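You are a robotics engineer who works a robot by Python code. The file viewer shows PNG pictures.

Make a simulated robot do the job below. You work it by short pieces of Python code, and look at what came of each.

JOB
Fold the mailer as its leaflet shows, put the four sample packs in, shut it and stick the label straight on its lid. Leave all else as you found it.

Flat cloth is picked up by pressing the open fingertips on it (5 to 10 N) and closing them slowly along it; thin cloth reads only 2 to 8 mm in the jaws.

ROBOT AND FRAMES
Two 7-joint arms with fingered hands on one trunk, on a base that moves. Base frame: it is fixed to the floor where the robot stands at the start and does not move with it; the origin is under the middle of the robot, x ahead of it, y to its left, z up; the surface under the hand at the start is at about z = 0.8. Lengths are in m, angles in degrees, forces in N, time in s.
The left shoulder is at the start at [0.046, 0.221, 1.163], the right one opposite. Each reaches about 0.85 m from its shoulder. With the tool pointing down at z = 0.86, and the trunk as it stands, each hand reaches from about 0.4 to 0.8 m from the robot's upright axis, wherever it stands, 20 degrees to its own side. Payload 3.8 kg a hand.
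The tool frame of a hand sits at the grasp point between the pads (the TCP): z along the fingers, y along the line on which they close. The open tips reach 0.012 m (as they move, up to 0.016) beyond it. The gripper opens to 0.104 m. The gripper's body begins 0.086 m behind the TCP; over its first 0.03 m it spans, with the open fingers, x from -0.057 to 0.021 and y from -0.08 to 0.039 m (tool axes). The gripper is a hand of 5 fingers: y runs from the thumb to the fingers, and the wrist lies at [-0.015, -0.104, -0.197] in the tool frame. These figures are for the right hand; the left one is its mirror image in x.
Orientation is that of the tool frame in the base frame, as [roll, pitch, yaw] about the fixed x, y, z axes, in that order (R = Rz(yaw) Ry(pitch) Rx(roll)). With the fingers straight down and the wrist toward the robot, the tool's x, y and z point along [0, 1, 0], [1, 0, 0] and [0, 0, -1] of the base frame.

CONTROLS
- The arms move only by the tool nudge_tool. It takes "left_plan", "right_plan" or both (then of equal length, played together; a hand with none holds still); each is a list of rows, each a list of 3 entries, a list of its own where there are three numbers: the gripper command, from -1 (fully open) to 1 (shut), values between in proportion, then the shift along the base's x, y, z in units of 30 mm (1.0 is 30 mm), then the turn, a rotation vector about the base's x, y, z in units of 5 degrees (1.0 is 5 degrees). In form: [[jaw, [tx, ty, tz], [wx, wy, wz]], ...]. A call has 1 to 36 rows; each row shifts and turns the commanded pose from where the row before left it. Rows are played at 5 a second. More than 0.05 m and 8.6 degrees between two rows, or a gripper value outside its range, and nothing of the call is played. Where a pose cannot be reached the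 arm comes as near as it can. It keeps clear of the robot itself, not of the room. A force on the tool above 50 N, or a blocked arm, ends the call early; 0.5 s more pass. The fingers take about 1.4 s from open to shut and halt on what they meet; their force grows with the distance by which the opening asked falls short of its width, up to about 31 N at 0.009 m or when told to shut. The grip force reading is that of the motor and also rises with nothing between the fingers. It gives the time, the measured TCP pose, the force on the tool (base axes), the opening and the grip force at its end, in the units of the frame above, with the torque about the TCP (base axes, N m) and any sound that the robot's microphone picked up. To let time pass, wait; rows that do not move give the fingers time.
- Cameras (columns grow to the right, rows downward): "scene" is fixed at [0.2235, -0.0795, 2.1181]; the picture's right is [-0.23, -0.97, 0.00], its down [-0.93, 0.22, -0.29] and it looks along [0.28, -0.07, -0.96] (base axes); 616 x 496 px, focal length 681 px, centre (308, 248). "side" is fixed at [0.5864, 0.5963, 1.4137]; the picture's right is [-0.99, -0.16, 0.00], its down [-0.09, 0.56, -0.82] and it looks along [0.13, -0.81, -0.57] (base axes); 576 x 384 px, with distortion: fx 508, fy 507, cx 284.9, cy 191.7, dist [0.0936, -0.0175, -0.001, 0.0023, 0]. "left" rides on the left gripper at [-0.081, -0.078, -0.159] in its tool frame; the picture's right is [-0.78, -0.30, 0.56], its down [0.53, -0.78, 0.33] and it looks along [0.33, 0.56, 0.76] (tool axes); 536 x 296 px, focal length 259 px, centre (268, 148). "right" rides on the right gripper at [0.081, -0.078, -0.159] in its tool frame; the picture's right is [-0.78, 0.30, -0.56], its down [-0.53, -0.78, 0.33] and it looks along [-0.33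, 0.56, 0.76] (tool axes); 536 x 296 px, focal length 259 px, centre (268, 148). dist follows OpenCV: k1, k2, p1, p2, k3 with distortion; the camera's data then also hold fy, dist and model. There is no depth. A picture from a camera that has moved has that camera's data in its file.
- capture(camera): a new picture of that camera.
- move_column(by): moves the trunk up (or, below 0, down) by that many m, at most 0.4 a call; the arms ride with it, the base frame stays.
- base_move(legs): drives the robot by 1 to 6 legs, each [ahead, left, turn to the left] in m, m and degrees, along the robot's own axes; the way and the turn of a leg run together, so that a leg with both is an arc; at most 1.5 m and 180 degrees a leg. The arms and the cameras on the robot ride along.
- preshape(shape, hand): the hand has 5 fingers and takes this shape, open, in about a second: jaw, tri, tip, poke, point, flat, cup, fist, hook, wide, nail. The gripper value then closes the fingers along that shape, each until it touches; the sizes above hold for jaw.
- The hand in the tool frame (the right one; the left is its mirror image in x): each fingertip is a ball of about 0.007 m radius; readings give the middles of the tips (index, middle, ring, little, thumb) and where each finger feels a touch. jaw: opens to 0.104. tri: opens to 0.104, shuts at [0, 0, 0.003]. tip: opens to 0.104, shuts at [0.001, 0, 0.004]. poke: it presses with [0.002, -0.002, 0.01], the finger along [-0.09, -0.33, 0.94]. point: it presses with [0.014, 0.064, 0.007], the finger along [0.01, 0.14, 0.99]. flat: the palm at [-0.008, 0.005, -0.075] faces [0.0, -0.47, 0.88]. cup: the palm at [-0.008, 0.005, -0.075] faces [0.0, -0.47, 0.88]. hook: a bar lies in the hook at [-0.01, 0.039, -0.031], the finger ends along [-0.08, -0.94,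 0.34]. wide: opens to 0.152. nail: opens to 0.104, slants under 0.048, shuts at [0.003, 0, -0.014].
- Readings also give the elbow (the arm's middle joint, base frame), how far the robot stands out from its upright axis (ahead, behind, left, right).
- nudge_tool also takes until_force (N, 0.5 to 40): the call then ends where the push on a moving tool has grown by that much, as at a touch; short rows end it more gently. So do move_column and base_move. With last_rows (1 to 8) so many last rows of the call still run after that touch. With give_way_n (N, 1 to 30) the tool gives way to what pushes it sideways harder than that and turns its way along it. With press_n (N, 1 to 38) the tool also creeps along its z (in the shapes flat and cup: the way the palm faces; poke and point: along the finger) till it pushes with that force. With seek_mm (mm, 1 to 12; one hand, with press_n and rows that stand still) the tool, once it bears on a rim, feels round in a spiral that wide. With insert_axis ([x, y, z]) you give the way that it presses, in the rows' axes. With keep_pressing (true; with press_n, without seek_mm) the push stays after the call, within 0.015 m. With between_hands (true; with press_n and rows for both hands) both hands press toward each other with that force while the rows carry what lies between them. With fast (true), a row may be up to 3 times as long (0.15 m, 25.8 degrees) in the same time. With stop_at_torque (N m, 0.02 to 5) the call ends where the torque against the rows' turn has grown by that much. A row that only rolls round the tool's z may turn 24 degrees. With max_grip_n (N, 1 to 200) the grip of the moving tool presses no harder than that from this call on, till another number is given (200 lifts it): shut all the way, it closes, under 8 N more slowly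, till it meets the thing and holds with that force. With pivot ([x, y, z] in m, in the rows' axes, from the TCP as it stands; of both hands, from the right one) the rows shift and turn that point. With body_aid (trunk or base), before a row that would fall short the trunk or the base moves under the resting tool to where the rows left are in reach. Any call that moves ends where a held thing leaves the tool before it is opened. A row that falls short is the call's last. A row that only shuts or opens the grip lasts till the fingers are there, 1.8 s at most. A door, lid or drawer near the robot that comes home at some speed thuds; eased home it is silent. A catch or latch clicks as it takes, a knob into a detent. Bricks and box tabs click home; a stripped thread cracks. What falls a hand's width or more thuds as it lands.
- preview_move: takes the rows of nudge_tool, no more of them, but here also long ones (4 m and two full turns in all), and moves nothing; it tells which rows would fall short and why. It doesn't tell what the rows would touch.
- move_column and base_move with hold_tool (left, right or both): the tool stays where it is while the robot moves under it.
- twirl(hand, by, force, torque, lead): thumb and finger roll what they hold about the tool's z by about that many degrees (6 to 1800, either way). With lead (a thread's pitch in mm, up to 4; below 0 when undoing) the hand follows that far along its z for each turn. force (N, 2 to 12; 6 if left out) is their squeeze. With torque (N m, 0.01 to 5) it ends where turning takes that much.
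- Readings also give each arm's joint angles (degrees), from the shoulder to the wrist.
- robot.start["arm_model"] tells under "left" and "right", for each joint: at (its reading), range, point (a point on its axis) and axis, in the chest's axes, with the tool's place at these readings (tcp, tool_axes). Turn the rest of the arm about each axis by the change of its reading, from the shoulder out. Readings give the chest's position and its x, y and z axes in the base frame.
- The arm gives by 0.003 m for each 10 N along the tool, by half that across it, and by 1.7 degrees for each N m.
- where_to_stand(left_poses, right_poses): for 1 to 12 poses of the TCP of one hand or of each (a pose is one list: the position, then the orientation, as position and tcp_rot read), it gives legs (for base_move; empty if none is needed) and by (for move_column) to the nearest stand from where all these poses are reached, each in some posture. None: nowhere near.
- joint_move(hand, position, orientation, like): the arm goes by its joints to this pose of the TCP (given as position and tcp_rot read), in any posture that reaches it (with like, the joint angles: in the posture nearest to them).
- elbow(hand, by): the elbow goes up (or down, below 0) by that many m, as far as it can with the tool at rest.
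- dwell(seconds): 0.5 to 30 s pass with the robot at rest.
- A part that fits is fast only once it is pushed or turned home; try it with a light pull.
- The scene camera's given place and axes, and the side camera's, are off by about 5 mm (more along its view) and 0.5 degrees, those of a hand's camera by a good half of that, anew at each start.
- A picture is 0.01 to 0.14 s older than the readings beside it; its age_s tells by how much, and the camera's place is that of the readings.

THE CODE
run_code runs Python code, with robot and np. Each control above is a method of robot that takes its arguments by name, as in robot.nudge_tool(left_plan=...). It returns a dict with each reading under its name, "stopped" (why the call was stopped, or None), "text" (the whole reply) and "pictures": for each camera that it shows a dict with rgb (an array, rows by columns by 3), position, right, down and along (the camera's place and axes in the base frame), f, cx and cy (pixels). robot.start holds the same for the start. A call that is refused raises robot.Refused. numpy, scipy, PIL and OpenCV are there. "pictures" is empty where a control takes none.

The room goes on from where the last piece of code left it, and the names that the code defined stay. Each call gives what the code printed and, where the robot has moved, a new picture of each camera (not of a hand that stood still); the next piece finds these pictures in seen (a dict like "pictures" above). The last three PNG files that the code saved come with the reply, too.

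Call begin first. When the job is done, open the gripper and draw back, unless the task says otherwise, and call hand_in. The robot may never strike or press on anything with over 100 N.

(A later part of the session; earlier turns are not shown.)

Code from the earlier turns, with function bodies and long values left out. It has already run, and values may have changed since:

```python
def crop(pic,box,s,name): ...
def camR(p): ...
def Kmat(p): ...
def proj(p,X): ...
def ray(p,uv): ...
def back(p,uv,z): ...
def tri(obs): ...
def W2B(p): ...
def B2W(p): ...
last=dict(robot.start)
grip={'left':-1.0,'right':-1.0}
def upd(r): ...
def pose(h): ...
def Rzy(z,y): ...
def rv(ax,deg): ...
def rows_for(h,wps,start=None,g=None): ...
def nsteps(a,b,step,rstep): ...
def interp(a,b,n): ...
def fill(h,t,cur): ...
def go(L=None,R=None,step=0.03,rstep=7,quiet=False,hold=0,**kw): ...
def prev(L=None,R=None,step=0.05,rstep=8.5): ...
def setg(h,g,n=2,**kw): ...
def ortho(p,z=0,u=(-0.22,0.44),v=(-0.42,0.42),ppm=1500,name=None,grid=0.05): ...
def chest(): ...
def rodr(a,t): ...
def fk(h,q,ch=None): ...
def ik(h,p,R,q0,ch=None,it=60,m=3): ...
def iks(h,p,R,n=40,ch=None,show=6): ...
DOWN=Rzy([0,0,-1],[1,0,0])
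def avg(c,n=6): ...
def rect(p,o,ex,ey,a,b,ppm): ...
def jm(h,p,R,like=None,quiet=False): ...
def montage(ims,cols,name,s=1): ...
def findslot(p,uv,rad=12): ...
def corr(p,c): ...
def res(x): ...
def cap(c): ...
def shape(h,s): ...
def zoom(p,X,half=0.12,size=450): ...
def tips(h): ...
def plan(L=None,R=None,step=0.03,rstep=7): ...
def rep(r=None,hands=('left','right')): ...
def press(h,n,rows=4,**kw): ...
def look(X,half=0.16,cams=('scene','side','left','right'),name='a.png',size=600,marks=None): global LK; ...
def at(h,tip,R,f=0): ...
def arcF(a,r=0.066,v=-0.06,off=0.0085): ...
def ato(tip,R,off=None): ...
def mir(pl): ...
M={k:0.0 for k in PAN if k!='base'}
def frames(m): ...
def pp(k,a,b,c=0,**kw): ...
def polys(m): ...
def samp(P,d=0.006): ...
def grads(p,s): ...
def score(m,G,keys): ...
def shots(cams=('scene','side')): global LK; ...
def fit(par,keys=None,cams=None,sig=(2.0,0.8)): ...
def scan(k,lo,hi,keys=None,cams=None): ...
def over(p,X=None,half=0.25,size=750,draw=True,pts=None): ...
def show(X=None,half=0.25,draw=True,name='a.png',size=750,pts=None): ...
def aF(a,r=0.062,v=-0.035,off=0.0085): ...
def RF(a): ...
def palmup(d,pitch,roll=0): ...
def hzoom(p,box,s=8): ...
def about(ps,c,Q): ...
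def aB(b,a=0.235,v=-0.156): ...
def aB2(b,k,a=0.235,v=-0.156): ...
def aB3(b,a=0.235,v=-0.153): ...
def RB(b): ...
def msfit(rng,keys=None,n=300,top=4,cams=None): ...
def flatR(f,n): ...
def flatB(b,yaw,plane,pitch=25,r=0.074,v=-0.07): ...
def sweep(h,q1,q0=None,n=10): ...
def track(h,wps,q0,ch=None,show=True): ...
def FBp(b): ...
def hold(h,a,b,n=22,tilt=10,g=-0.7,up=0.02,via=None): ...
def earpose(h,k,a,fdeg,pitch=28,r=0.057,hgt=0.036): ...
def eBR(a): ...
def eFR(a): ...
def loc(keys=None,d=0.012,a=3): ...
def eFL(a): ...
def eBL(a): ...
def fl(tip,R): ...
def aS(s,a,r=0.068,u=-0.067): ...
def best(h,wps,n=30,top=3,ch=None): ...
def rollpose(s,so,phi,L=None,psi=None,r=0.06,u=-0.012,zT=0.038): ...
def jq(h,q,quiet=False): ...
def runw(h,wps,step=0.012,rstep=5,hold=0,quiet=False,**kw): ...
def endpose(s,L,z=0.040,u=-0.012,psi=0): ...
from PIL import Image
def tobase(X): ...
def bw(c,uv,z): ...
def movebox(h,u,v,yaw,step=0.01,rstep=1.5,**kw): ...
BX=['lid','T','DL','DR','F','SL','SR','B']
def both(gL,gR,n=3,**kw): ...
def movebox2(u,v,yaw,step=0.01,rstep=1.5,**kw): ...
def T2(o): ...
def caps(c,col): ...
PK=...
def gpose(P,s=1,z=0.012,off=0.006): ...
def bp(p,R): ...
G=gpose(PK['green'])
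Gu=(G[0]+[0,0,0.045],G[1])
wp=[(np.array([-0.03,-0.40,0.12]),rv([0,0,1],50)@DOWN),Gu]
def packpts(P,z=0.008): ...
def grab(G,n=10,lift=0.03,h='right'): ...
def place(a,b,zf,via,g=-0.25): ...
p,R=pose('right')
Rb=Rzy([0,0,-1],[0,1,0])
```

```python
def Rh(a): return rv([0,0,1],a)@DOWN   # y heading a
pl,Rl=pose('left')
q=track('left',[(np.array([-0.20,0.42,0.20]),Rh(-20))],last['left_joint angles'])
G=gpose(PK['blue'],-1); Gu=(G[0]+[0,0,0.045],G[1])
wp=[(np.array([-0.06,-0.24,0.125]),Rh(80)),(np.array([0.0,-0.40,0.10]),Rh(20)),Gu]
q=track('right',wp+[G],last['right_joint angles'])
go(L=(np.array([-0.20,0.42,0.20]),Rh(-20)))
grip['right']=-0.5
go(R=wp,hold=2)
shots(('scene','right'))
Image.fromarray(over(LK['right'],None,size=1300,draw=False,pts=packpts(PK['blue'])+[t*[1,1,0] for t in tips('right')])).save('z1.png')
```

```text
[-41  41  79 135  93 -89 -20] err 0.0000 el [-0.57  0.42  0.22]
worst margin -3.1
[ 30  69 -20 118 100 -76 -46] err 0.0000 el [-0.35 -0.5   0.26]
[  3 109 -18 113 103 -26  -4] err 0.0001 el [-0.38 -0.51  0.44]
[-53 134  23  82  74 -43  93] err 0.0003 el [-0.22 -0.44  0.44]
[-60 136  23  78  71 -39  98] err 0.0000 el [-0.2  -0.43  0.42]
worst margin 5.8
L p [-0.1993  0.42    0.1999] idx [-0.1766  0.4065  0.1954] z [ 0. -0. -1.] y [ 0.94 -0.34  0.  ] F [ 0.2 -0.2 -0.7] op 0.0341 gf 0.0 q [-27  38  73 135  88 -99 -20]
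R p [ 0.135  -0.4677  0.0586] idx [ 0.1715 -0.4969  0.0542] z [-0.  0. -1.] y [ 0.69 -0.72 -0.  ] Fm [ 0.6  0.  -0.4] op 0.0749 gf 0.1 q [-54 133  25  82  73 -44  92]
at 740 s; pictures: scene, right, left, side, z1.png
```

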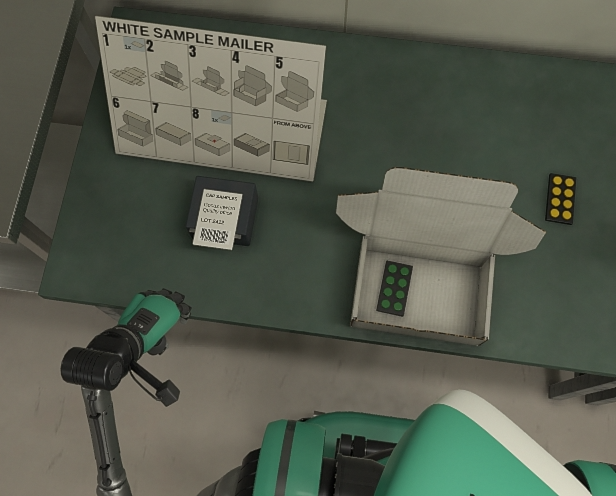

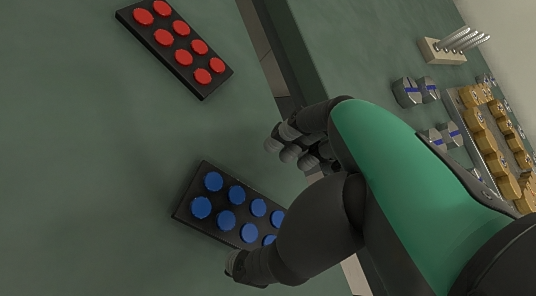

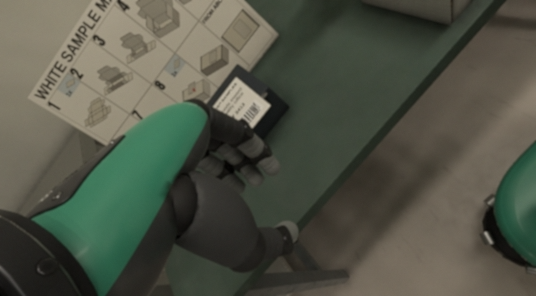

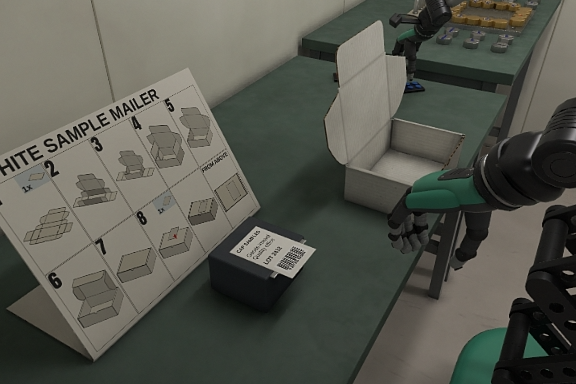

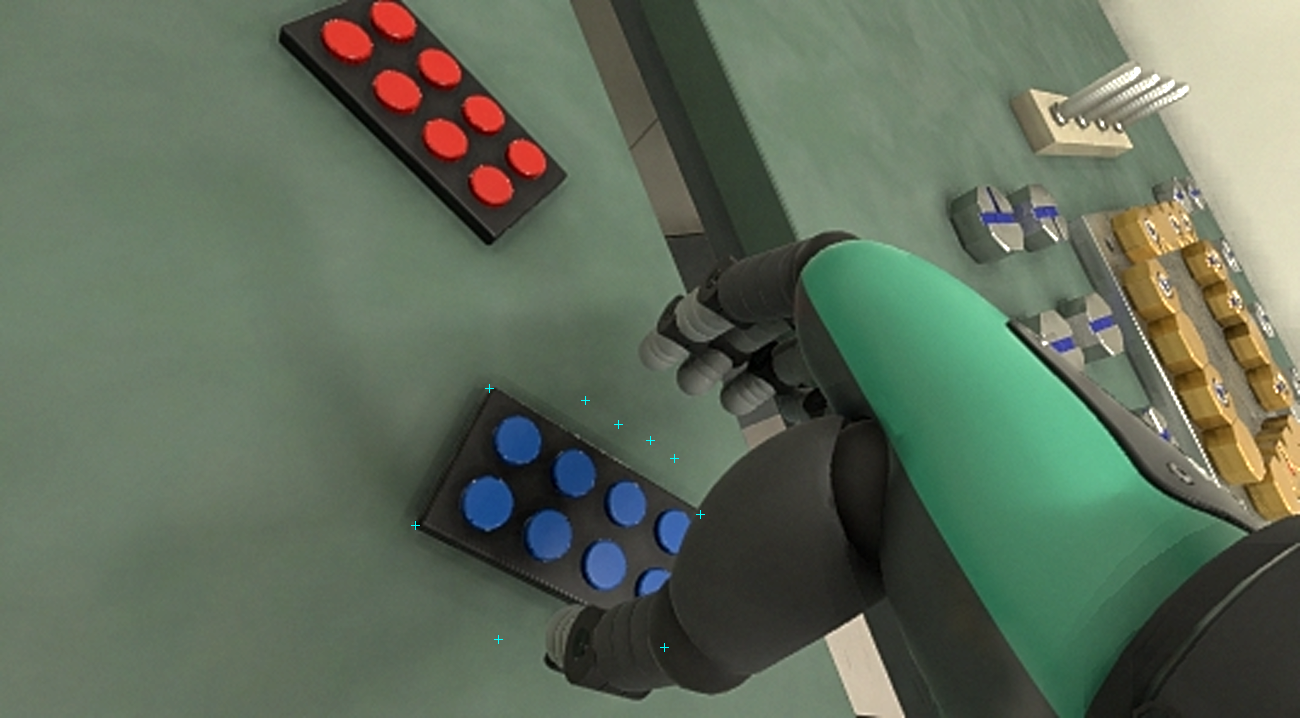

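```python
PK['red']=PK['red']; print(np.round([bw(LK['right'],p,0.011)[:2] for p in caps(LK['right'],'red')],3).tolist())
grab(G)
p,R=pose('right')
via=[(p+[-0.02,0,0.05],R),(np.array([0.0,-0.40,0.11]),Rh(20)),(np.array([-0.06,-0.24,0.125]),Rh(80))]
q=track('right',via+[(np.array([-0.03,-0.04,0.125]),Rh(90)),(np.array([-0.03,-0.04,0.015]),Rh(90))],last['right_joint angles'])
```

```text
[[0.339, -0.467], [0.327, -0.446], [0.319, -0.479], [0.306, -0.458], [0.298, -0.492], [0.285, -0.471], [0.277, -0.504], [0.264, -0.483]]
touch True [ 0.1347 -0.4681  0.0115] [0.0, 1.2, 2.3]
  > right_touch: [[0.0048, 0.025, 0.0058], [-0.0111, 0.0234, 0.0044], [-0.0277, 0.0231, 0.0008], -, [0.0009, -0.0344, 0.0065]]
R p [ 0.1344 -0.4677  0.0118] idx [ 0.1583 -0.4841  0.0077] z [ 0. -0. -1.] y [ 0.7  -0.72  0.  ] Fm [ 0.2 -0.1  2.5] op 0.049 gf 9.6 q [-61 134  25  79  69 -40  98]
  > right_touch: [[0.0054, 0.0237, 0.0042], [-0.0111, 0.0247, 0.004], [-0.0264, 0.0233, 0.0004], -, [0.0009, -0.0299, 0.0027]]
R p [ 0.1349 -0.4682  0.0412] idx [ 0.1588 -0.4846  0.0371] z [ 0. -0. -1.] y [ 0.7  -0.72  0.  ] Fm [ 0.   0.4 -0.3] op 0.0457 gf 9.8 q [-56 133  25  82  70 -42  94]
[-45 128  23  89  71 -48  91] err 0.0001 el [-0.25 -0.46  0.45]
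[ 12 104 -23 113  99 -32  -3] err 0.0001 el [-0.39 -0.52  0.42]
[ 30  69 -21 118 101 -75 -47] err 0.0000 el [-0.35 -0.5   0.27]
[ 54  33 -45 108  80 -84 -33] err 0.0000 el [-0.21 -0.38  0.2 ]
[ 45  33 -50 102  74 -73 -42] err 0.0000 el [-0.25 -0.38  0.17]
worst margin 15.7
at 747 s; pictures: scene, right, side
```

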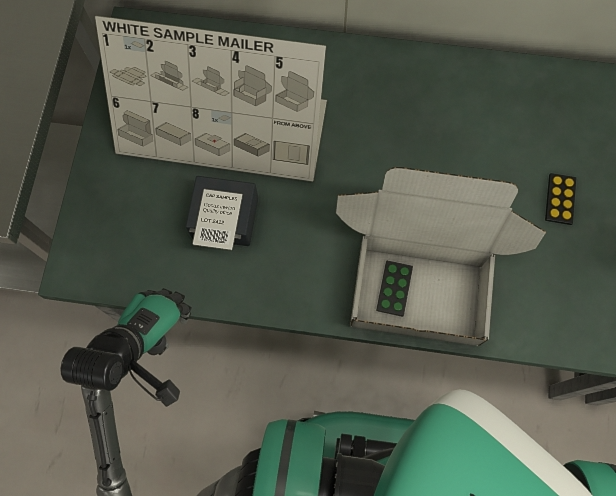

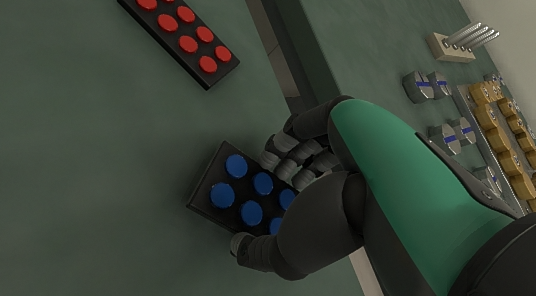

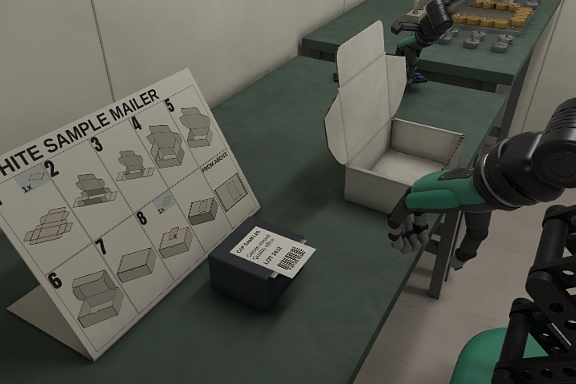

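```python
def place(a,b,zf,via,g=-0.35,back=0.0008):
    Z=rv([0,0,1],M['yaw']); R=Z@Rzy([0,0,-1],[0,1,0]); t=pp('base',a-0.006,b+0.003,0); t[2]=zf+0.012
    up=t.copy(); up[2]=0.125
    r=go(R=via+[(up,R)],quiet=True,step=0.02)
    if r['stopped']: return
    r=go(R=(t+[0,0,0.008],R),quiet=True,until_force=4,step=0.02)
    if r['stopped']: return
    r=upd(robot.nudge_tool(right_plan=plan(R=(t+[0,0,-0.006],R),step=0.002)['right'],until_force=2.0)); print('touch',r['stopped'] is not None,pose('right')[0],r['right_contact_force'])
    upd(robot.nudge_tool(right_plan=[[1.0,[0,0,back/0.03],[0,0,0]]]))
    setg('right',g,n=4)
    p,R=pose('right'); go(R=[p+[0,0,0.02],up],step=0.015,quiet=True)
place(0.010,-0.046,0.003,via)
go(R=[(np.array([-0.06,-0.24,0.125]),Rh(80))],quiet=True)
shots(('scene','right','side')); show()
for col in ('green','blue'): print(col,np.round([tobase(bw(LK['scene'],p,0.014))[:2] for p in caps(LK['scene'],col) if 350<p[0]<500 and 240<p[1]<340],3).tolist())
```

```text
touch True [-0.0338 -0.0435  0.0147] [0.3, -0.2, 0.9]
R p [-0.0336 -0.0434  0.0152] idx [-0.0388 -0.0011  0.0117] z [-0.    0.01 -1.  ] y [0.01 1.   0.01] Fm [-0.1 -0.1 -0. ] op 0.0707 gf 0.0 q [ 44  34 -49 103  74 -73 -42]
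green [[0.047, 0.057], [0.045, 0.033], [0.023, 0.059], [0.021, 0.035], [-0.001, 0.061], [-0.003, 0.037], [-0.025, 0.062], [-0.027, 0.038]]
blue [[0.05, -0.036], [0.05, -0.06], [0.026, -0.035], [0.025, -0.059], [0.002, -0.035], [0.001, -0.059], [-0.022, -0.034], [-0.023, -0.058]]
at 767 s; pictures: scene, right, side, a.png
```

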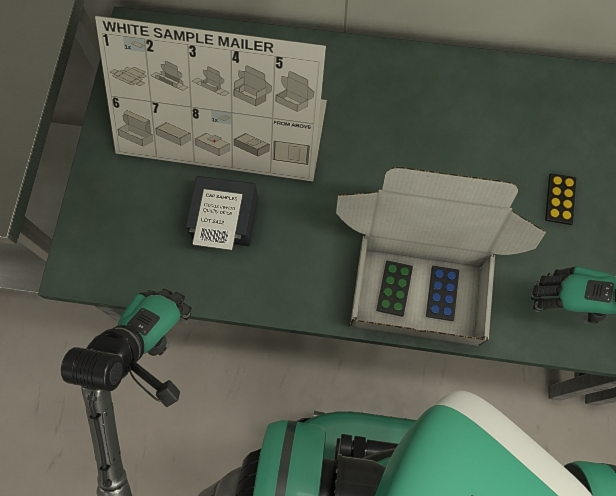

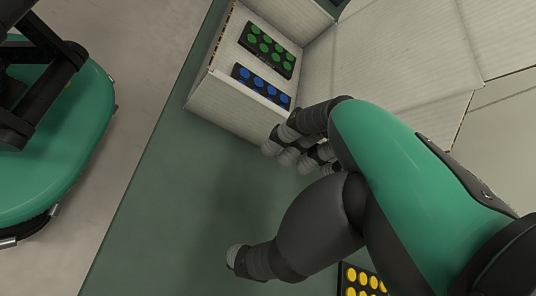

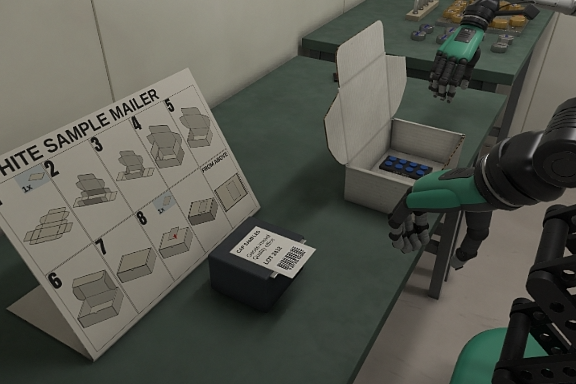

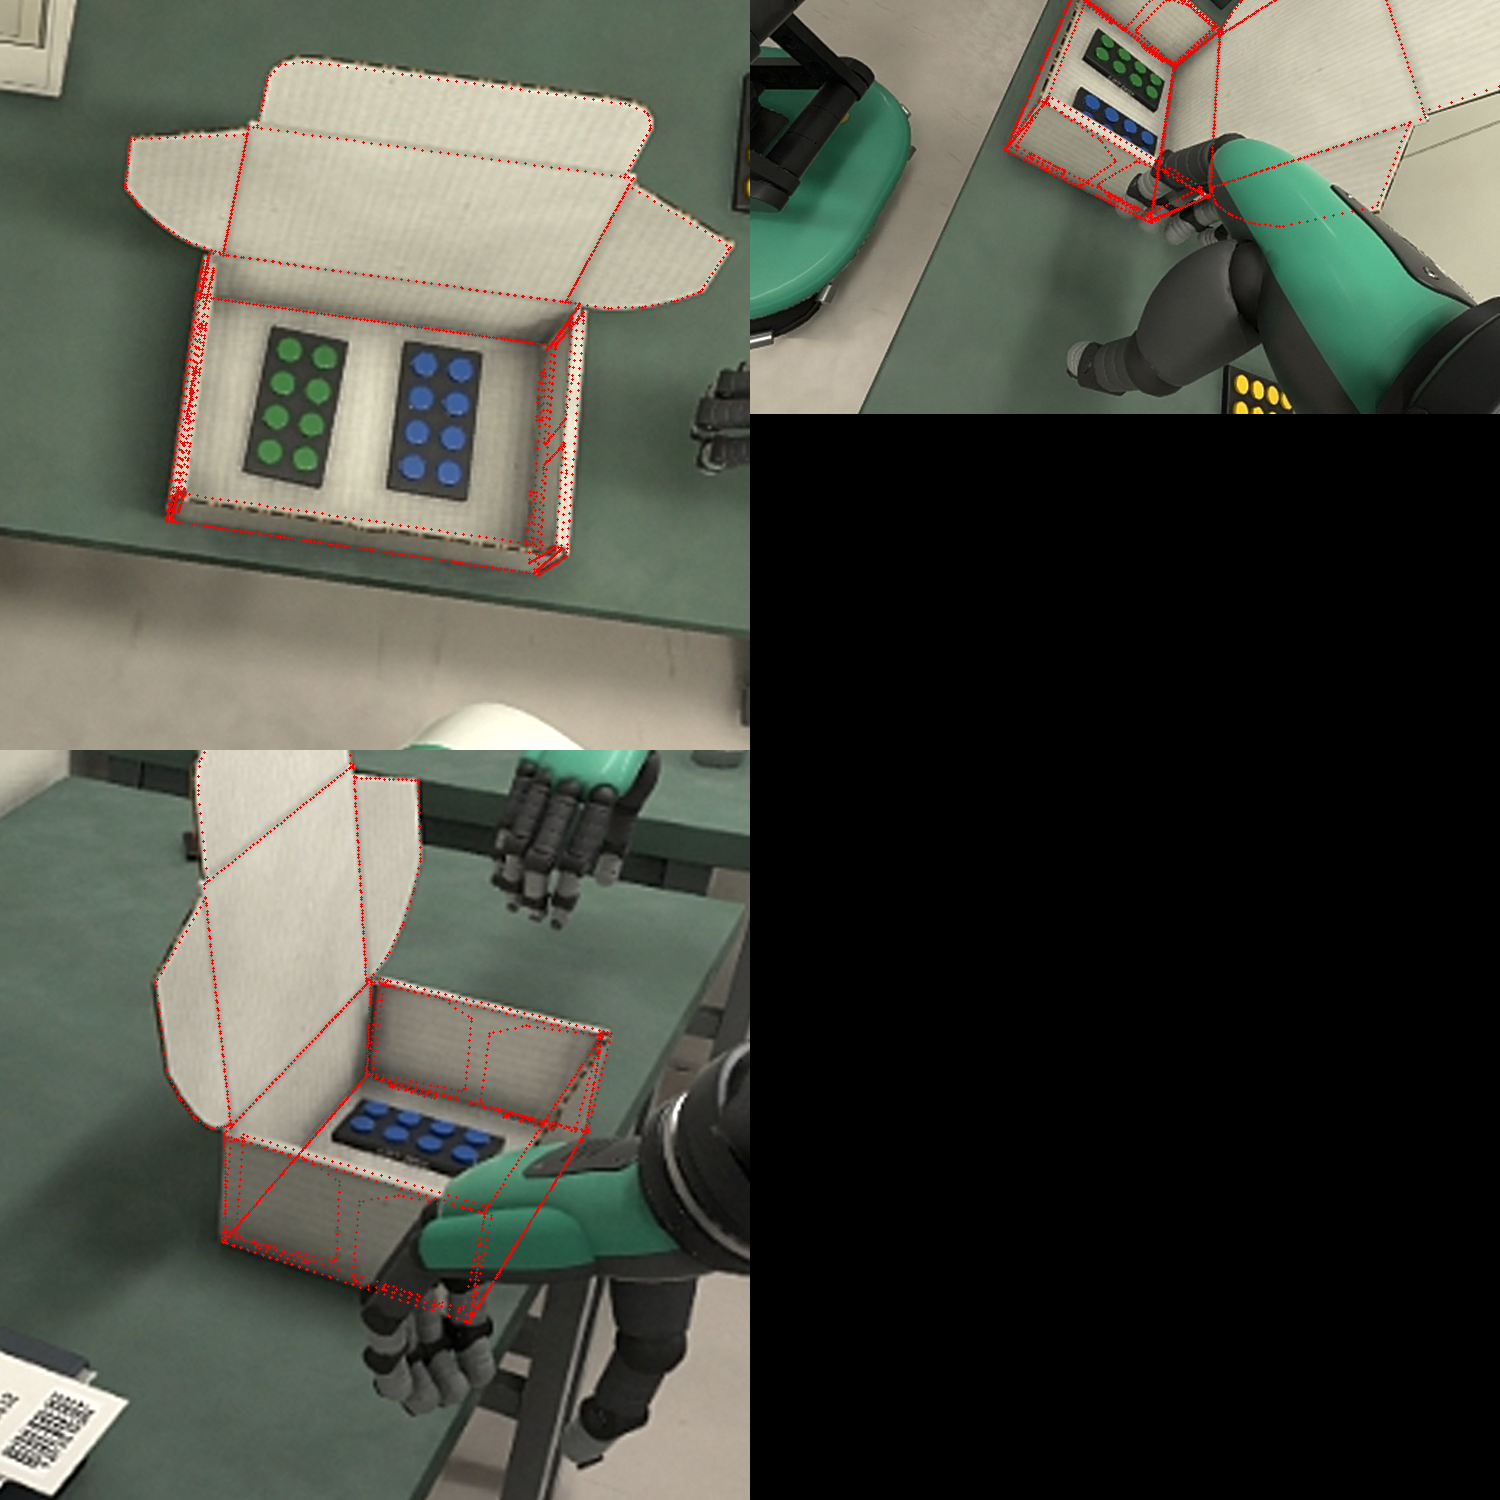

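```python
print([np.round(bw(LK['scene'],p,-0.79),2) for p in [(552,375),(552,398),(590,425),(612,380),(150,340)]])
r=upd(robot.base_move(legs=[[0,-0.12,0],[0.08,0,0]])); rep(r)
print(r['robot x, y, heading'],B2W(np.array(r['robot x, y, heading'][:2]+[0.8])))
PK['red']=(0.3018,-0.4745,31.2)
for k,s in (('yellow',1),('red',-1)):
    print(k); iks('right',*gpose(PK[k],s),n=20,show=3)
    w=robot.where_to_stand(right_poses=[bp(*gpose(PK[k],s)),bp(*gpose(PK[k],s,0.06))]); print('   ',w['text'].replace('\n',' | ')[:200])
```

```text
[array([-0.03, -0.52, -0.79]), array([-0.1 , -0.52, -0.79]), array([-0.16, -0.64, -0.79]), array([-0.02, -0.7 , -0.79]), array([-0.09,  0.72, -0.79])]
L p [-0.1172  0.2995  0.1994] idx [-0.0946  0.286   0.1949] z [ 0.  0. -1.] y [ 0.94 -0.34  0.  ] F [-0.6  0.3 -0.6] op 0.0341 gf 0.2 q [-27  38  73 135  88 -99 -20]
R p [ 0.0234 -0.3595  0.1237] idx [ 0.025  -0.317   0.1198] z [ 0. -0. -1.] y [ 0.17  0.99 -0.  ] F [ 0.7 -0.4  0.4] op 0.0708 gf 0.0 q [ 29  68 -20 118 100 -76 -47]
[0.1063, -0.3494, -20.8] [-0.3792 -0.1326  0.    ]
yellow
29 [ 55  20 -31  59  71 -86 -72] elbow [-0.11 -0.44  0.19] wrist [ 0.21 -0.37  0.21]
18 [ 51   7  -7  59  47 -96 -78] elbow [-0.11 -0.38  0.17] wrist [ 0.21 -0.37  0.21]
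9 [  54  -14   29   59    7 -105  -95] elbow [-0.11 -0.3   0.18] wrist [ 0.21 -0.37  0.21]
    legs: [[0.075, 0.0, 0.0]] | by: 0.0
red
36 [ 64  19 -38  44   6 -78  73] elbow [-0.09 -0.43  0.23] wrist [ 0.24 -0.39  0.21]
29 [ 59   6  -5  45 -24 -77  60] elbow [-0.09 -0.38  0.2 ] wrist [ 0.24 -0.39  0.21]
29 [  93   25 -118   44   69  -63   93] elbow [-0.06 -0.45  0.33] wrist [ 0.24 -0.39  0.21]
    legs: [[0.075, 0.0, 0.0]] | by: -0.1
at 770 s; pictures: scene, right, left, side
```

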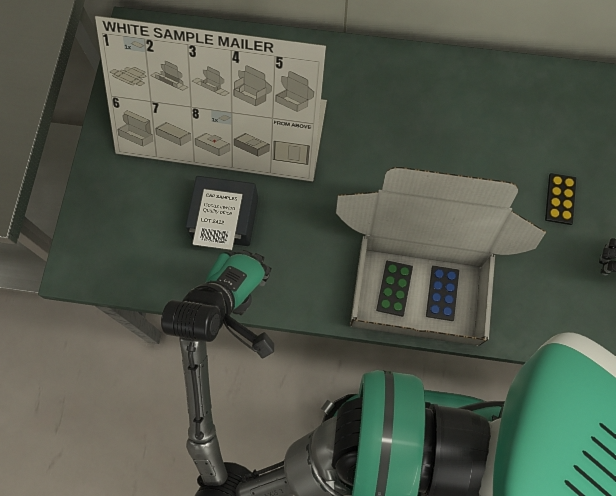

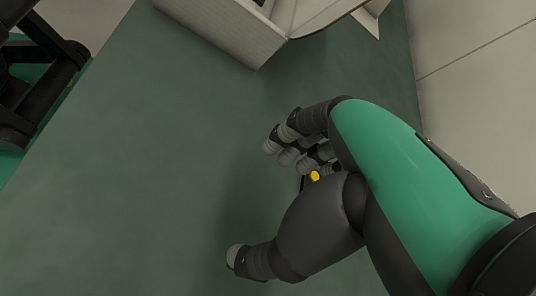

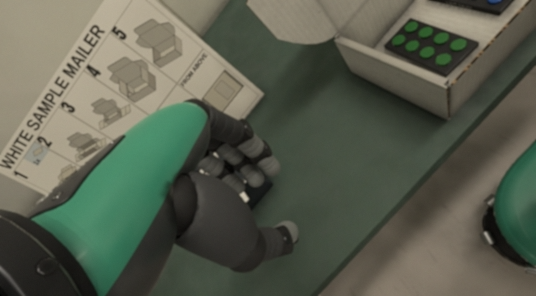

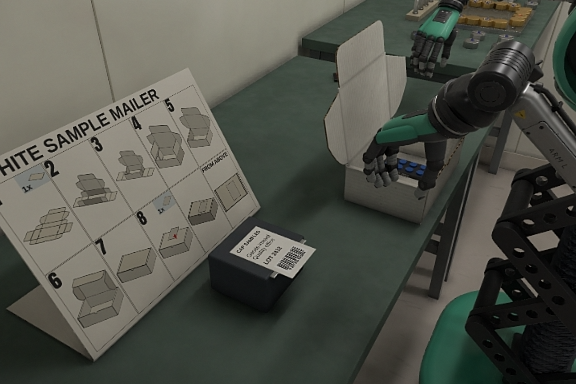

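```python
G=gpose(PK['yellow'],1); Gu=(G[0]+[0,0,0.045],G[1])
wp=[(np.array([0.14,-0.32,0.09]),G[1]),Gu]
q=track('right',wp+[G],last['right_joint angles'])
prev(R=wp+[G])
grip['right']=-0.5
go(R=wp,hold=2)
shots(('scene','right'))
Image.fromarray(over(LK['right'],None,size=1300,draw=False,pts=packpts(PK['yellow'])+[t*[1,1,0] for t in tips('right')])).save('z1.png')
```

```text
[ 53  41 -36  85  88 -87 -60] err 0.0000 el [-0.15 -0.53  0.22]
[ 62  27 -42  64  82 -84 -66] err 0.0000 el [-0.1  -0.47  0.22]
[ 59  25 -43  59  81 -80 -71] err 0.0000 el [-0.11 -0.46  0.21]
worst margin 27.7
every row is in reach
right fingertips at the last pose, as now bent (base frame): [[0.61, -0.645, 0.808], [0.626, -0.651, 0.808], [0.642, -0.657, 0.811], [0.655, -0.662, 0.825], [0.582, -0.725, 0.809]]
R p [ 0.1997 -0.2691  0.0571] idx [ 0.196  -0.223   0.0524] z [-0. -0. -1.] y [ 0.04  1.   -0.  ] Fm [0.3 0.4 0.2] op 0.0782 gf 0.0 q [ 61  27 -41  65  82 -85 -66]
at 772 s; pictures: scene, right, side, z1.png
```

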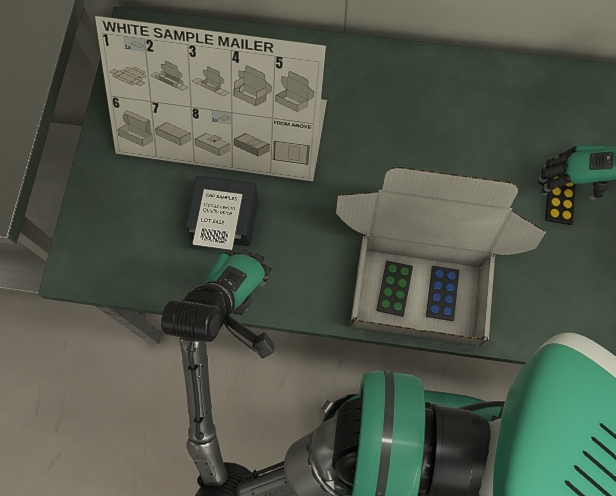

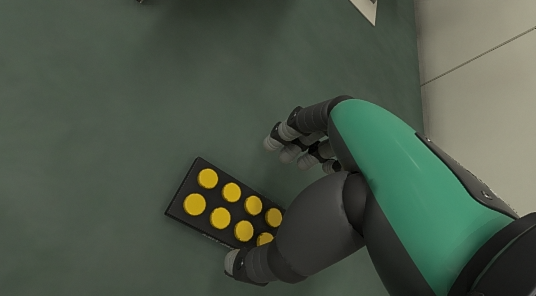

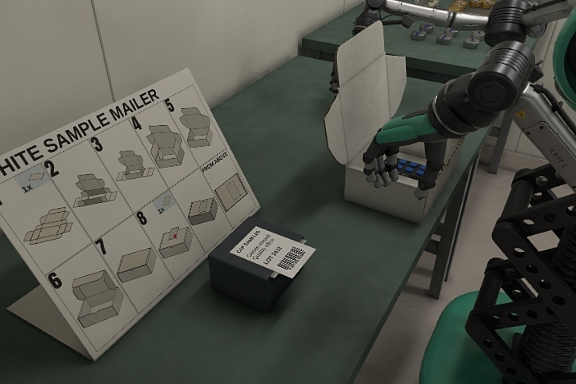

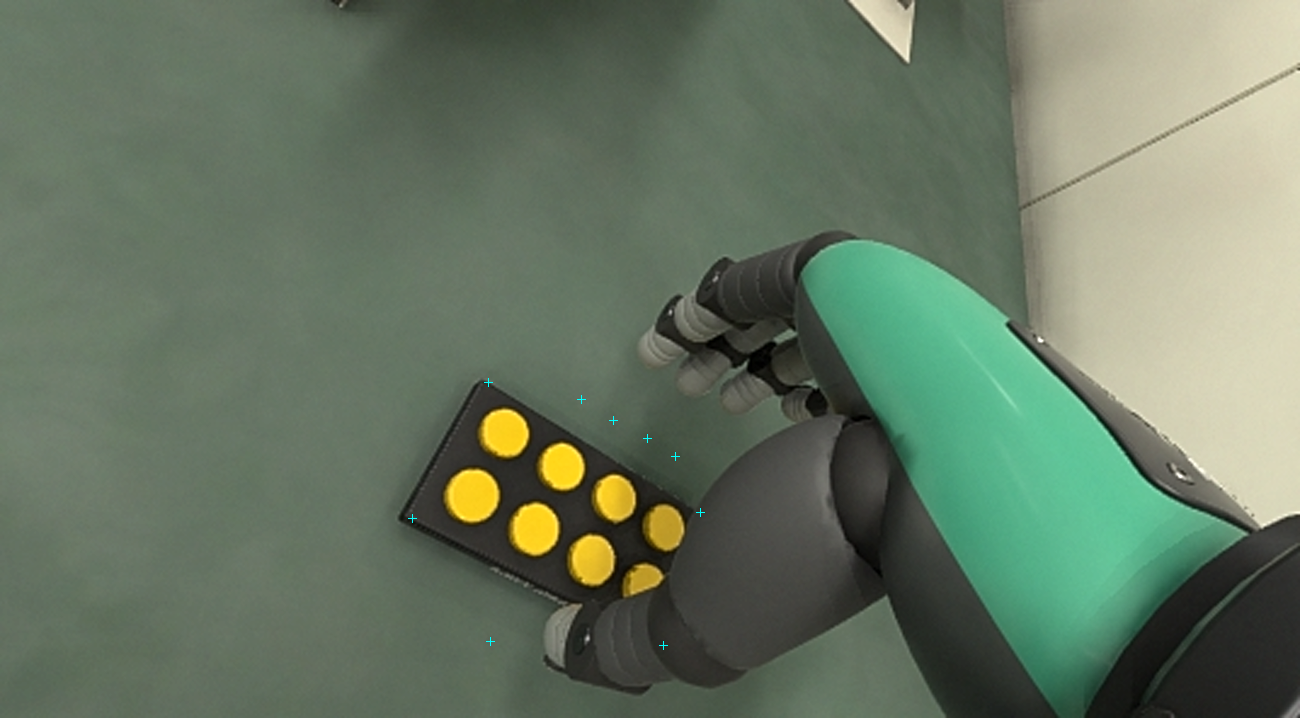

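```python
grab(G)
p,R=pose('right')
via=[(p+[-0.03,-0.03,0.04],R),(np.array([-0.03,-0.30,0.115]),Rh(90)),(np.array([-0.05,-0.20,0.125]),Rh(90))]
q=track('right',via+[(np.array([-0.03,0.05,0.125]),Rh(90)),(np.array([-0.03,0.05,0.025]),Rh(90))],last['right_joint angles'])
if 0.04<last['right_opening']<0.055:
    place(0.011,0.048,0.014,via)
    go(R=[(np.array([-0.05,-0.24,0.125]),Rh(85))],quiet=True)
shots(('scene','right','side')); show()
```

```text
touch True [ 0.2031 -0.2673  0.0117] [0.5, 1.0, 0.9]
  > right_touch: [[0.0082, 0.0278, 0.0072], [-0.0111, 0.0252, 0.0045], [-0.0282, 0.0257, 0.0001], -, [-0.0002, -0.0282, 0.0028]]
R p [ 0.2031 -0.2673  0.0122] idx [ 0.1986 -0.2365  0.0075] z [ 0.01 -0.   -1.  ] y [0.05 1.   0.  ] Fm [-0.2  0.4  1.9] op 0.0481 gf 10.2 q [ 59  25 -42  60  80 -81 -70]
  > right_touch: [[0.0056, 0.0261, 0.004], [-0.0111, 0.025, 0.0037], [-0.0279, 0.0242, 0.0003], -, [0.0005, -0.0282, 0.0031]]
R p [ 0.2038 -0.2684  0.0411] idx [ 0.1992 -0.2377  0.0363] z [ 0. -0. -1.] y [ 0.05  1.   -0.  ] Fm [-0.1  0.1 -0.5] op 0.0478 gf 10.0 q [ 60  26 -41  63  81 -83 -67]
[ 57  34 -38  76  84 -87 -62] err 0.0000 el [-0.12 -0.5   0.22]
[ 26  64 -21 128  96 -78 -44] err 0.0000 el [-0.26 -0.61  0.24]
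[ 39  48 -36 133  81 -82 -26] err 0.0000 el [-0.2  -0.56  0.19]
[ 58   3 -61 102  58 -82 -10] err 0.0000 el [-0.1  -0.34  0.18]
[ 50   6 -67  96  53 -71 -17] err 0.0000 el [-0.13 -0.36  0.15]
worst margin 11.3
touch True [-0.0314  0.0509  0.0283] [-0.6, 0.9, 1.1]
R p [-0.0306  0.0503  0.0276] idx [-0.0364  0.0918  0.0237] z [ 0.  0. -1.] y [0.01 1.   0.  ] Fm [ 0.2 -0.4 -0.1] op 0.0709 gf 0.1 q [ 50   6 -67  97  53 -71 -16]
at 799 s; pictures: scene, right, side, a.png
```

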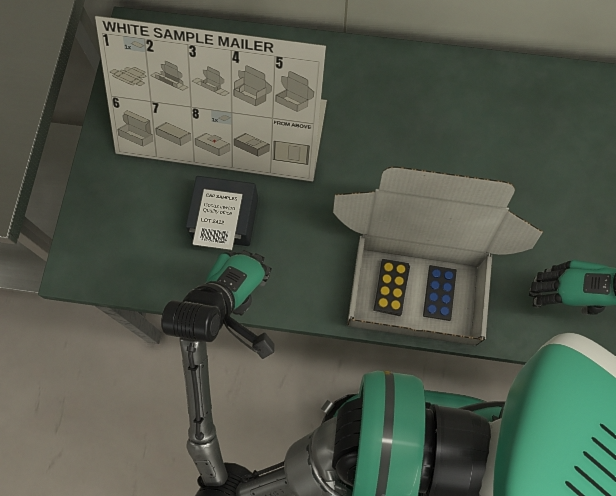

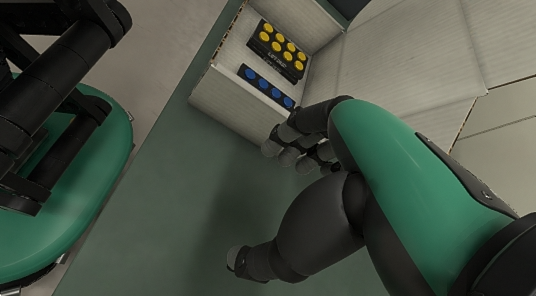

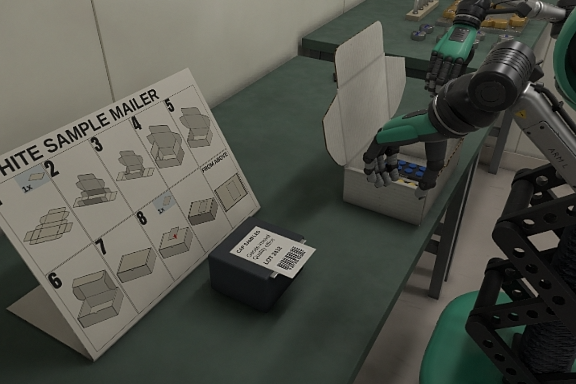

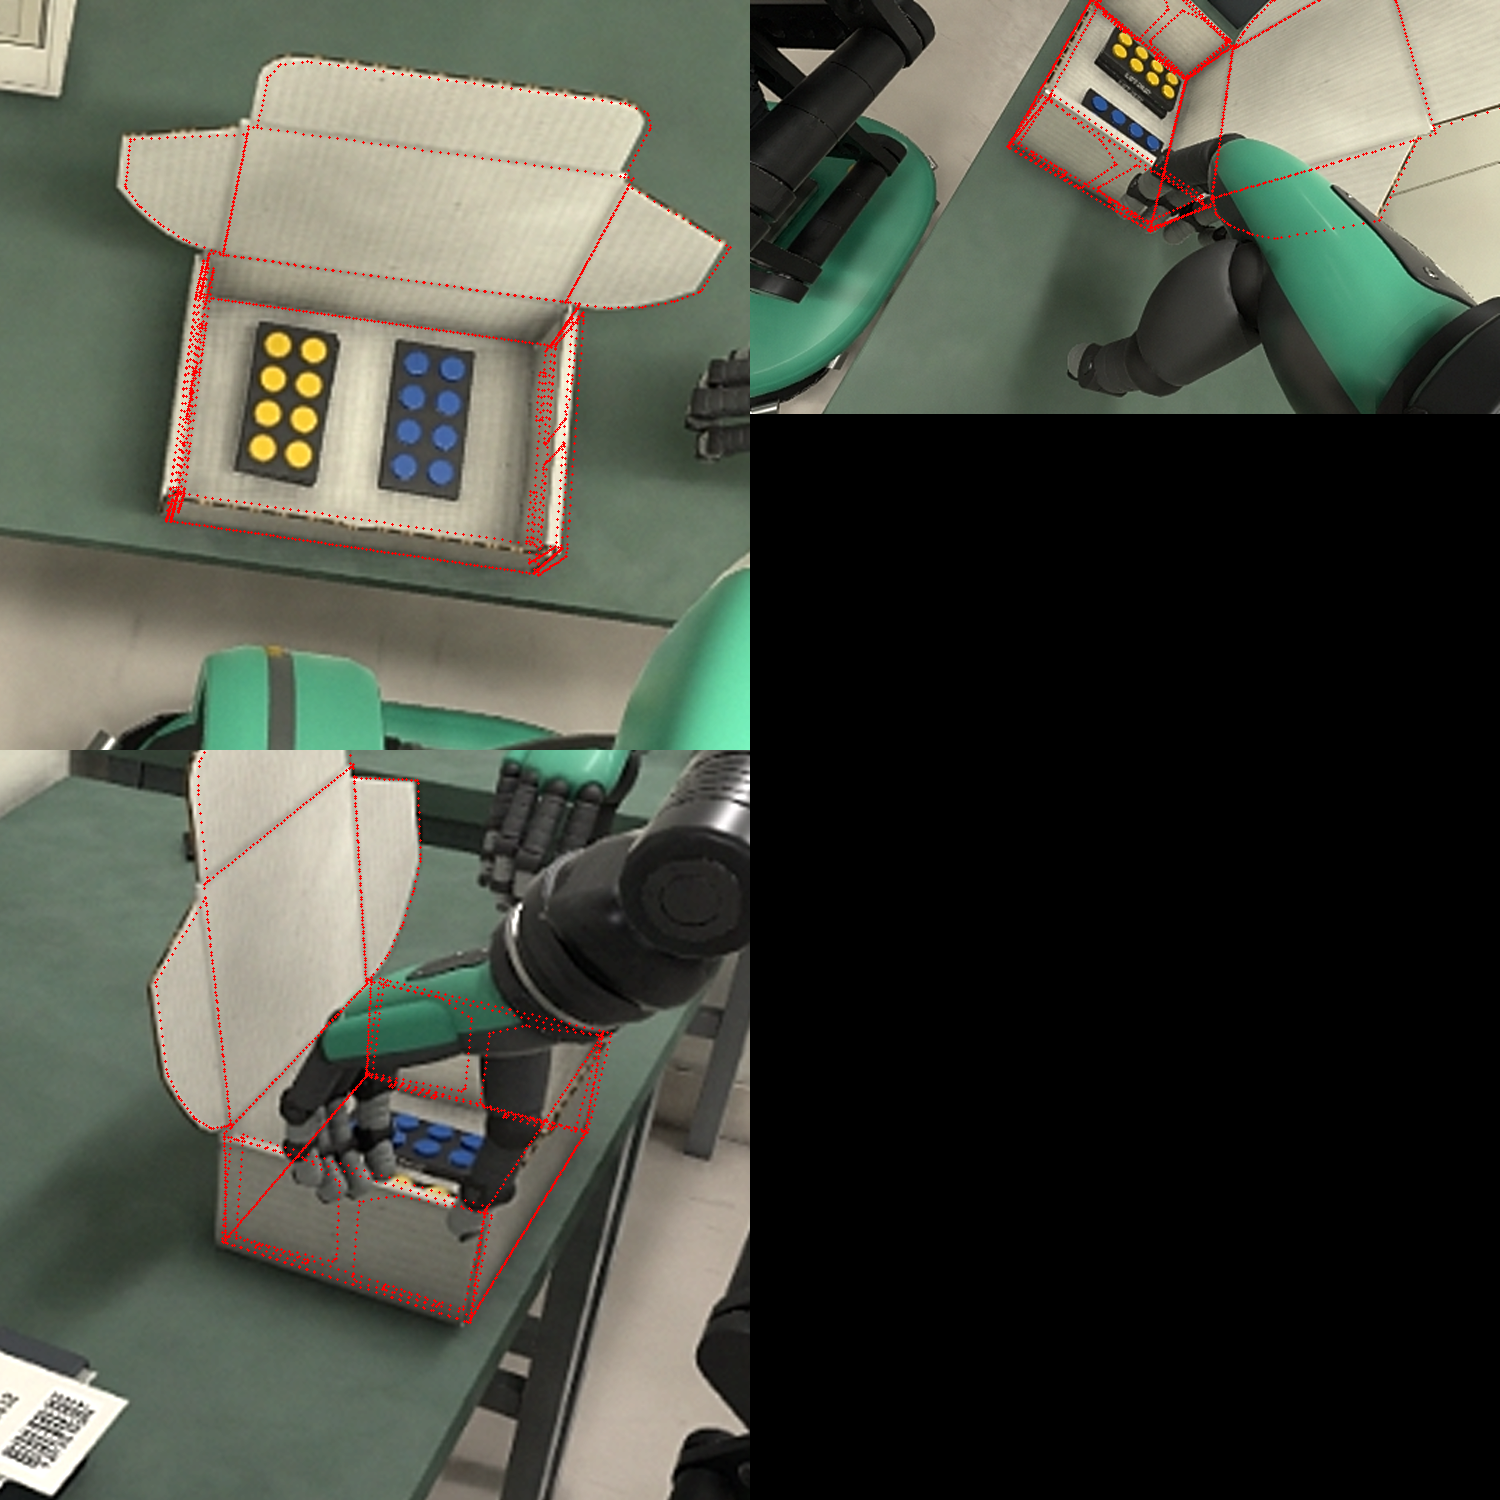

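```python
loc(BX,0.008,1.5)
G=gpose(PK['red'],-1); Gu=(G[0]+[0,0,0.045],G[1])
wp=[(np.array([0.10,-0.42,0.11]),Rh(30)),(np.array([0.25,-0.47,0.08]),Rh(-40)),Gu]
q=track('right',wp+[G],last['right_joint angles'])
prev(R=wp+[G])
```

```text
[(np.float64(429.3), {'u': -0.0368, 'v': 0.0057, 'yaw': -0.6}), (np.float64(429.3), {'u': -0.0368, 'v': 0.0057, 'yaw': -0.6}), (np.float64(429.3), {'u': -0.0368, 'v': 0.0057, 'yaw': -0.6})]
[ 23  71 -16 117  73 -61   1] err 0.0000 el [-0.28 -0.63  0.27]
[ 52  37 -34  83  19 -87  59] err 0.0000 el [-0.14 -0.52  0.21]
[ 65  22 -38  52   8 -85  71] err 0.0001 el [-0.08 -0.44  0.23]
[ 64  20 -39  46   7 -79  73] err 0.0000 el [-0.09 -0.43  0.22]
worst margin 10.1
every row is in reach
right fingertips at the last pose, as now bent (base frame): [[0.635, -0.954, 0.809], [0.618, -0.957, 0.809], [0.602, -0.959, 0.813], [0.588, -0.964, 0.826], [0.614, -0.87, 0.81]]
at 799 s; pictures: scene, side
```

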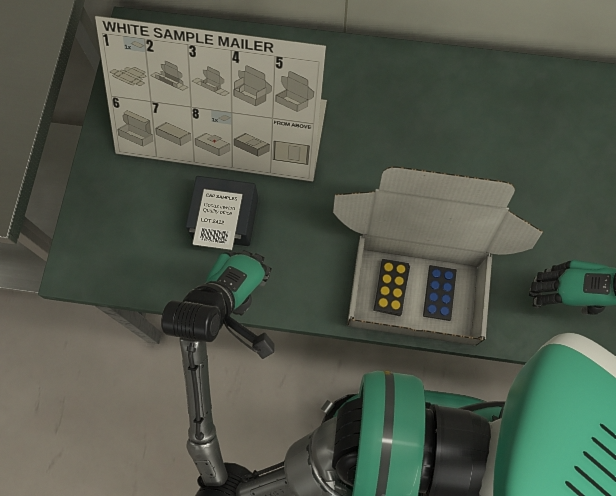

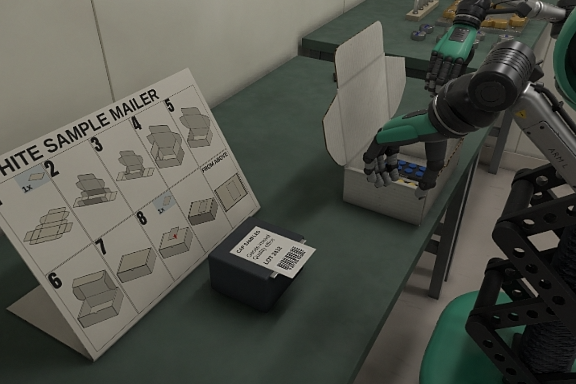

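```python
grip['right']=-0.5
go(R=[(np.array([-0.02,-0.36,0.125]),Rh(75))]+wp,hold=2)
shots(('scene','right'))
Image.fromarray(over(LK['right'],None,size=1300,draw=False,pts=packpts(PK['red'])+[t*[1,1,0] for t in tips('right')])).save('z1.png')
```

```text
R p [ 0.3068 -0.4721  0.0592] idx [ 0.3353 -0.509   0.0546] z [-0.  0. -1.] y [ 0.52 -0.86 -0.  ] Fm [ 0.5 -0.4 -0.4] op 0.0777 gf 0.1 q [ 66  22 -39  51   9 -85  71]
at 805 s; pictures: scene, right, side, z1.png
```

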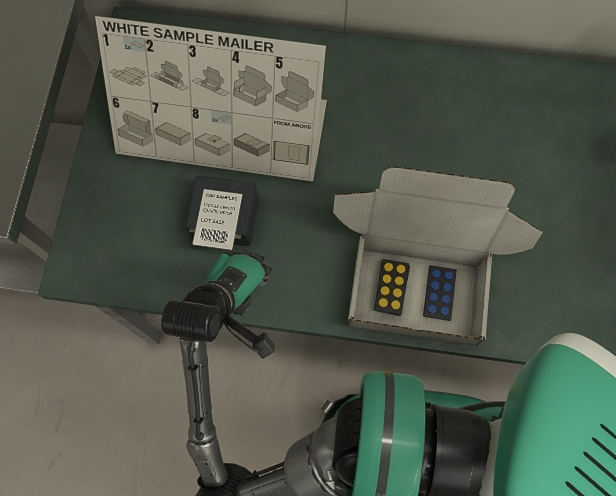

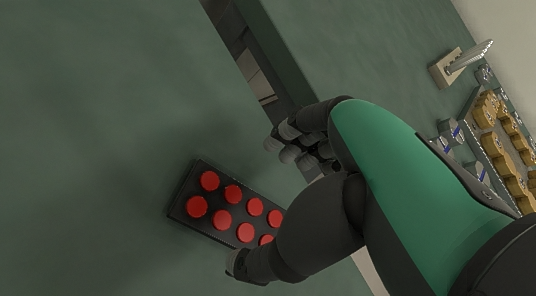

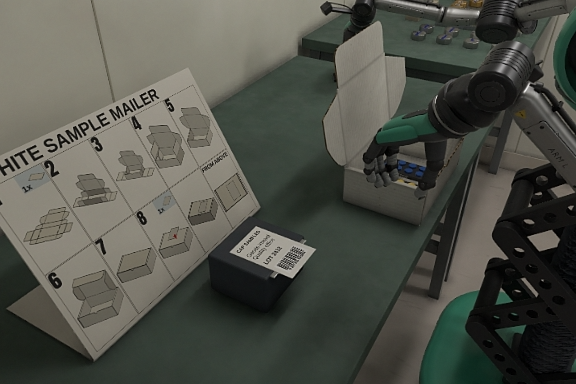

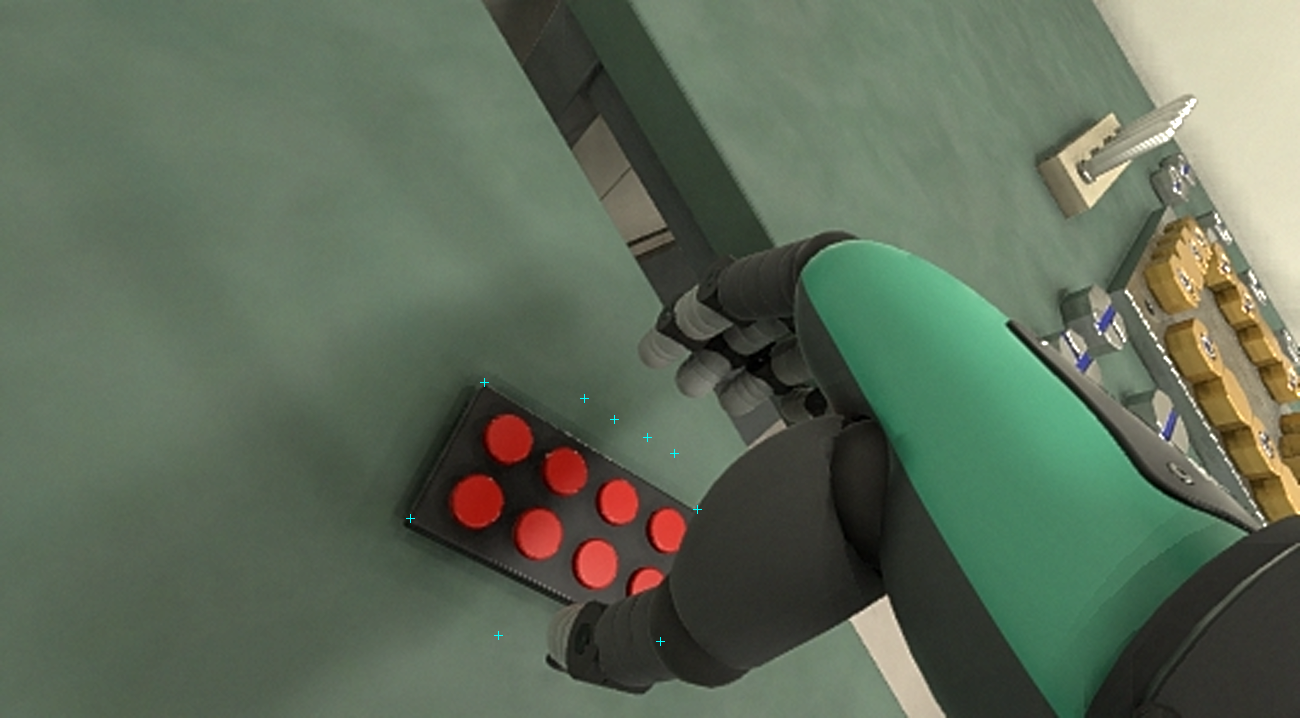

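```python
grab(G)
p,R=pose('right')
via=[(p+[-0.03,0.0,0.035],R),(np.array([0.10,-0.42,0.11]),Rh(30)),(np.array([-0.02,-0.36,0.125]),Rh(75)),(np.array([-0.05,-0.20,0.125]),Rh(90))]
q=track('right',via+[(np.array([-0.03,-0.04,0.125]),Rh(90)),(np.array([-0.03,-0.04,0.025]),Rh(90))],last['right_joint angles'])
if 0.04<last['right_opening']<0.055:
    place(0.0125,-0.047,0.0155,via)
    go(R=[(np.array([-0.05,-0.26,0.14]),Rh(85))],quiet=True)
shots(('scene','right','side')); show()
```

```text
touch True [ 0.307  -0.473   0.0119] [0.0, -0.5, 0.8]
  > right_touch: [[0.006, 0.0257, 0.0047], [-0.0115, 0.025, 0.0027], [-0.0274, 0.0249, 0.0007], -, [0.0004, -0.0296, 0.0043]]
R p [ 0.3072 -0.4727  0.0122] idx [ 0.3282 -0.4951  0.0086] z [ 0.   -0.01 -1.  ] y [ 0.52 -0.86  0.01] Fm [ 0.2 -0.1  0.9] op 0.0487 gf 10.0 q [ 64  20 -39  45   7 -79  73]
  > right_touch: [[0.0059, 0.0254, 0.0045], [-0.0113, 0.0252, 0.0039], [-0.0263, 0.0249, 0.0003], -, [0.0005, -0.0288, 0.0032]]
R p [ 0.3085 -0.4713  0.0412] idx [ 0.3295 -0.4936  0.0376] z [ 0.   -0.01 -1.  ] y [ 0.52 -0.86  0.01] Fm [-0.   0.  -0.4] op 0.0481 gf 10.5 q [ 65  21 -38  49   7 -83  72]
[ 61  27 -37  66   9 -93  72] err 0.0000 el [-0.1  -0.47  0.22]
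[ 25  73 -19 116  74 -59   1] err 0.0000 el [-0.28 -0.63  0.28]
[  8  93  -9 129 113 -53 -46] err 0.0001 el [-0.3  -0.65  0.37]
[ 40  49 -38 133  82 -81 -26] err 0.0000 el [-0.2  -0.56  0.2 ]
[ 54  18 -56 115  65 -83 -13] err 0.0000 el [-0.12 -0.42  0.18]
[ 45  21 -61 110  58 -72 -21] err 0.0000 el [-0.15 -0.44  0.15]
worst margin 10.7
touch True [-0.0282 -0.0389  0.0291] [-0.5, -0.4, 0.1]
R p [-0.0316 -0.0393  0.0281] idx [-0.0378  0.0023  0.0234] z [-0. -0. -1.] y [ 0.01  1.   -0.  ] Fm [-0.2 -0.2 -0.2] op 0.0721 gf 0.0 q [ 46  21 -61 110  58 -72 -20]
at 834 s; pictures: scene, right, side, a.png
```

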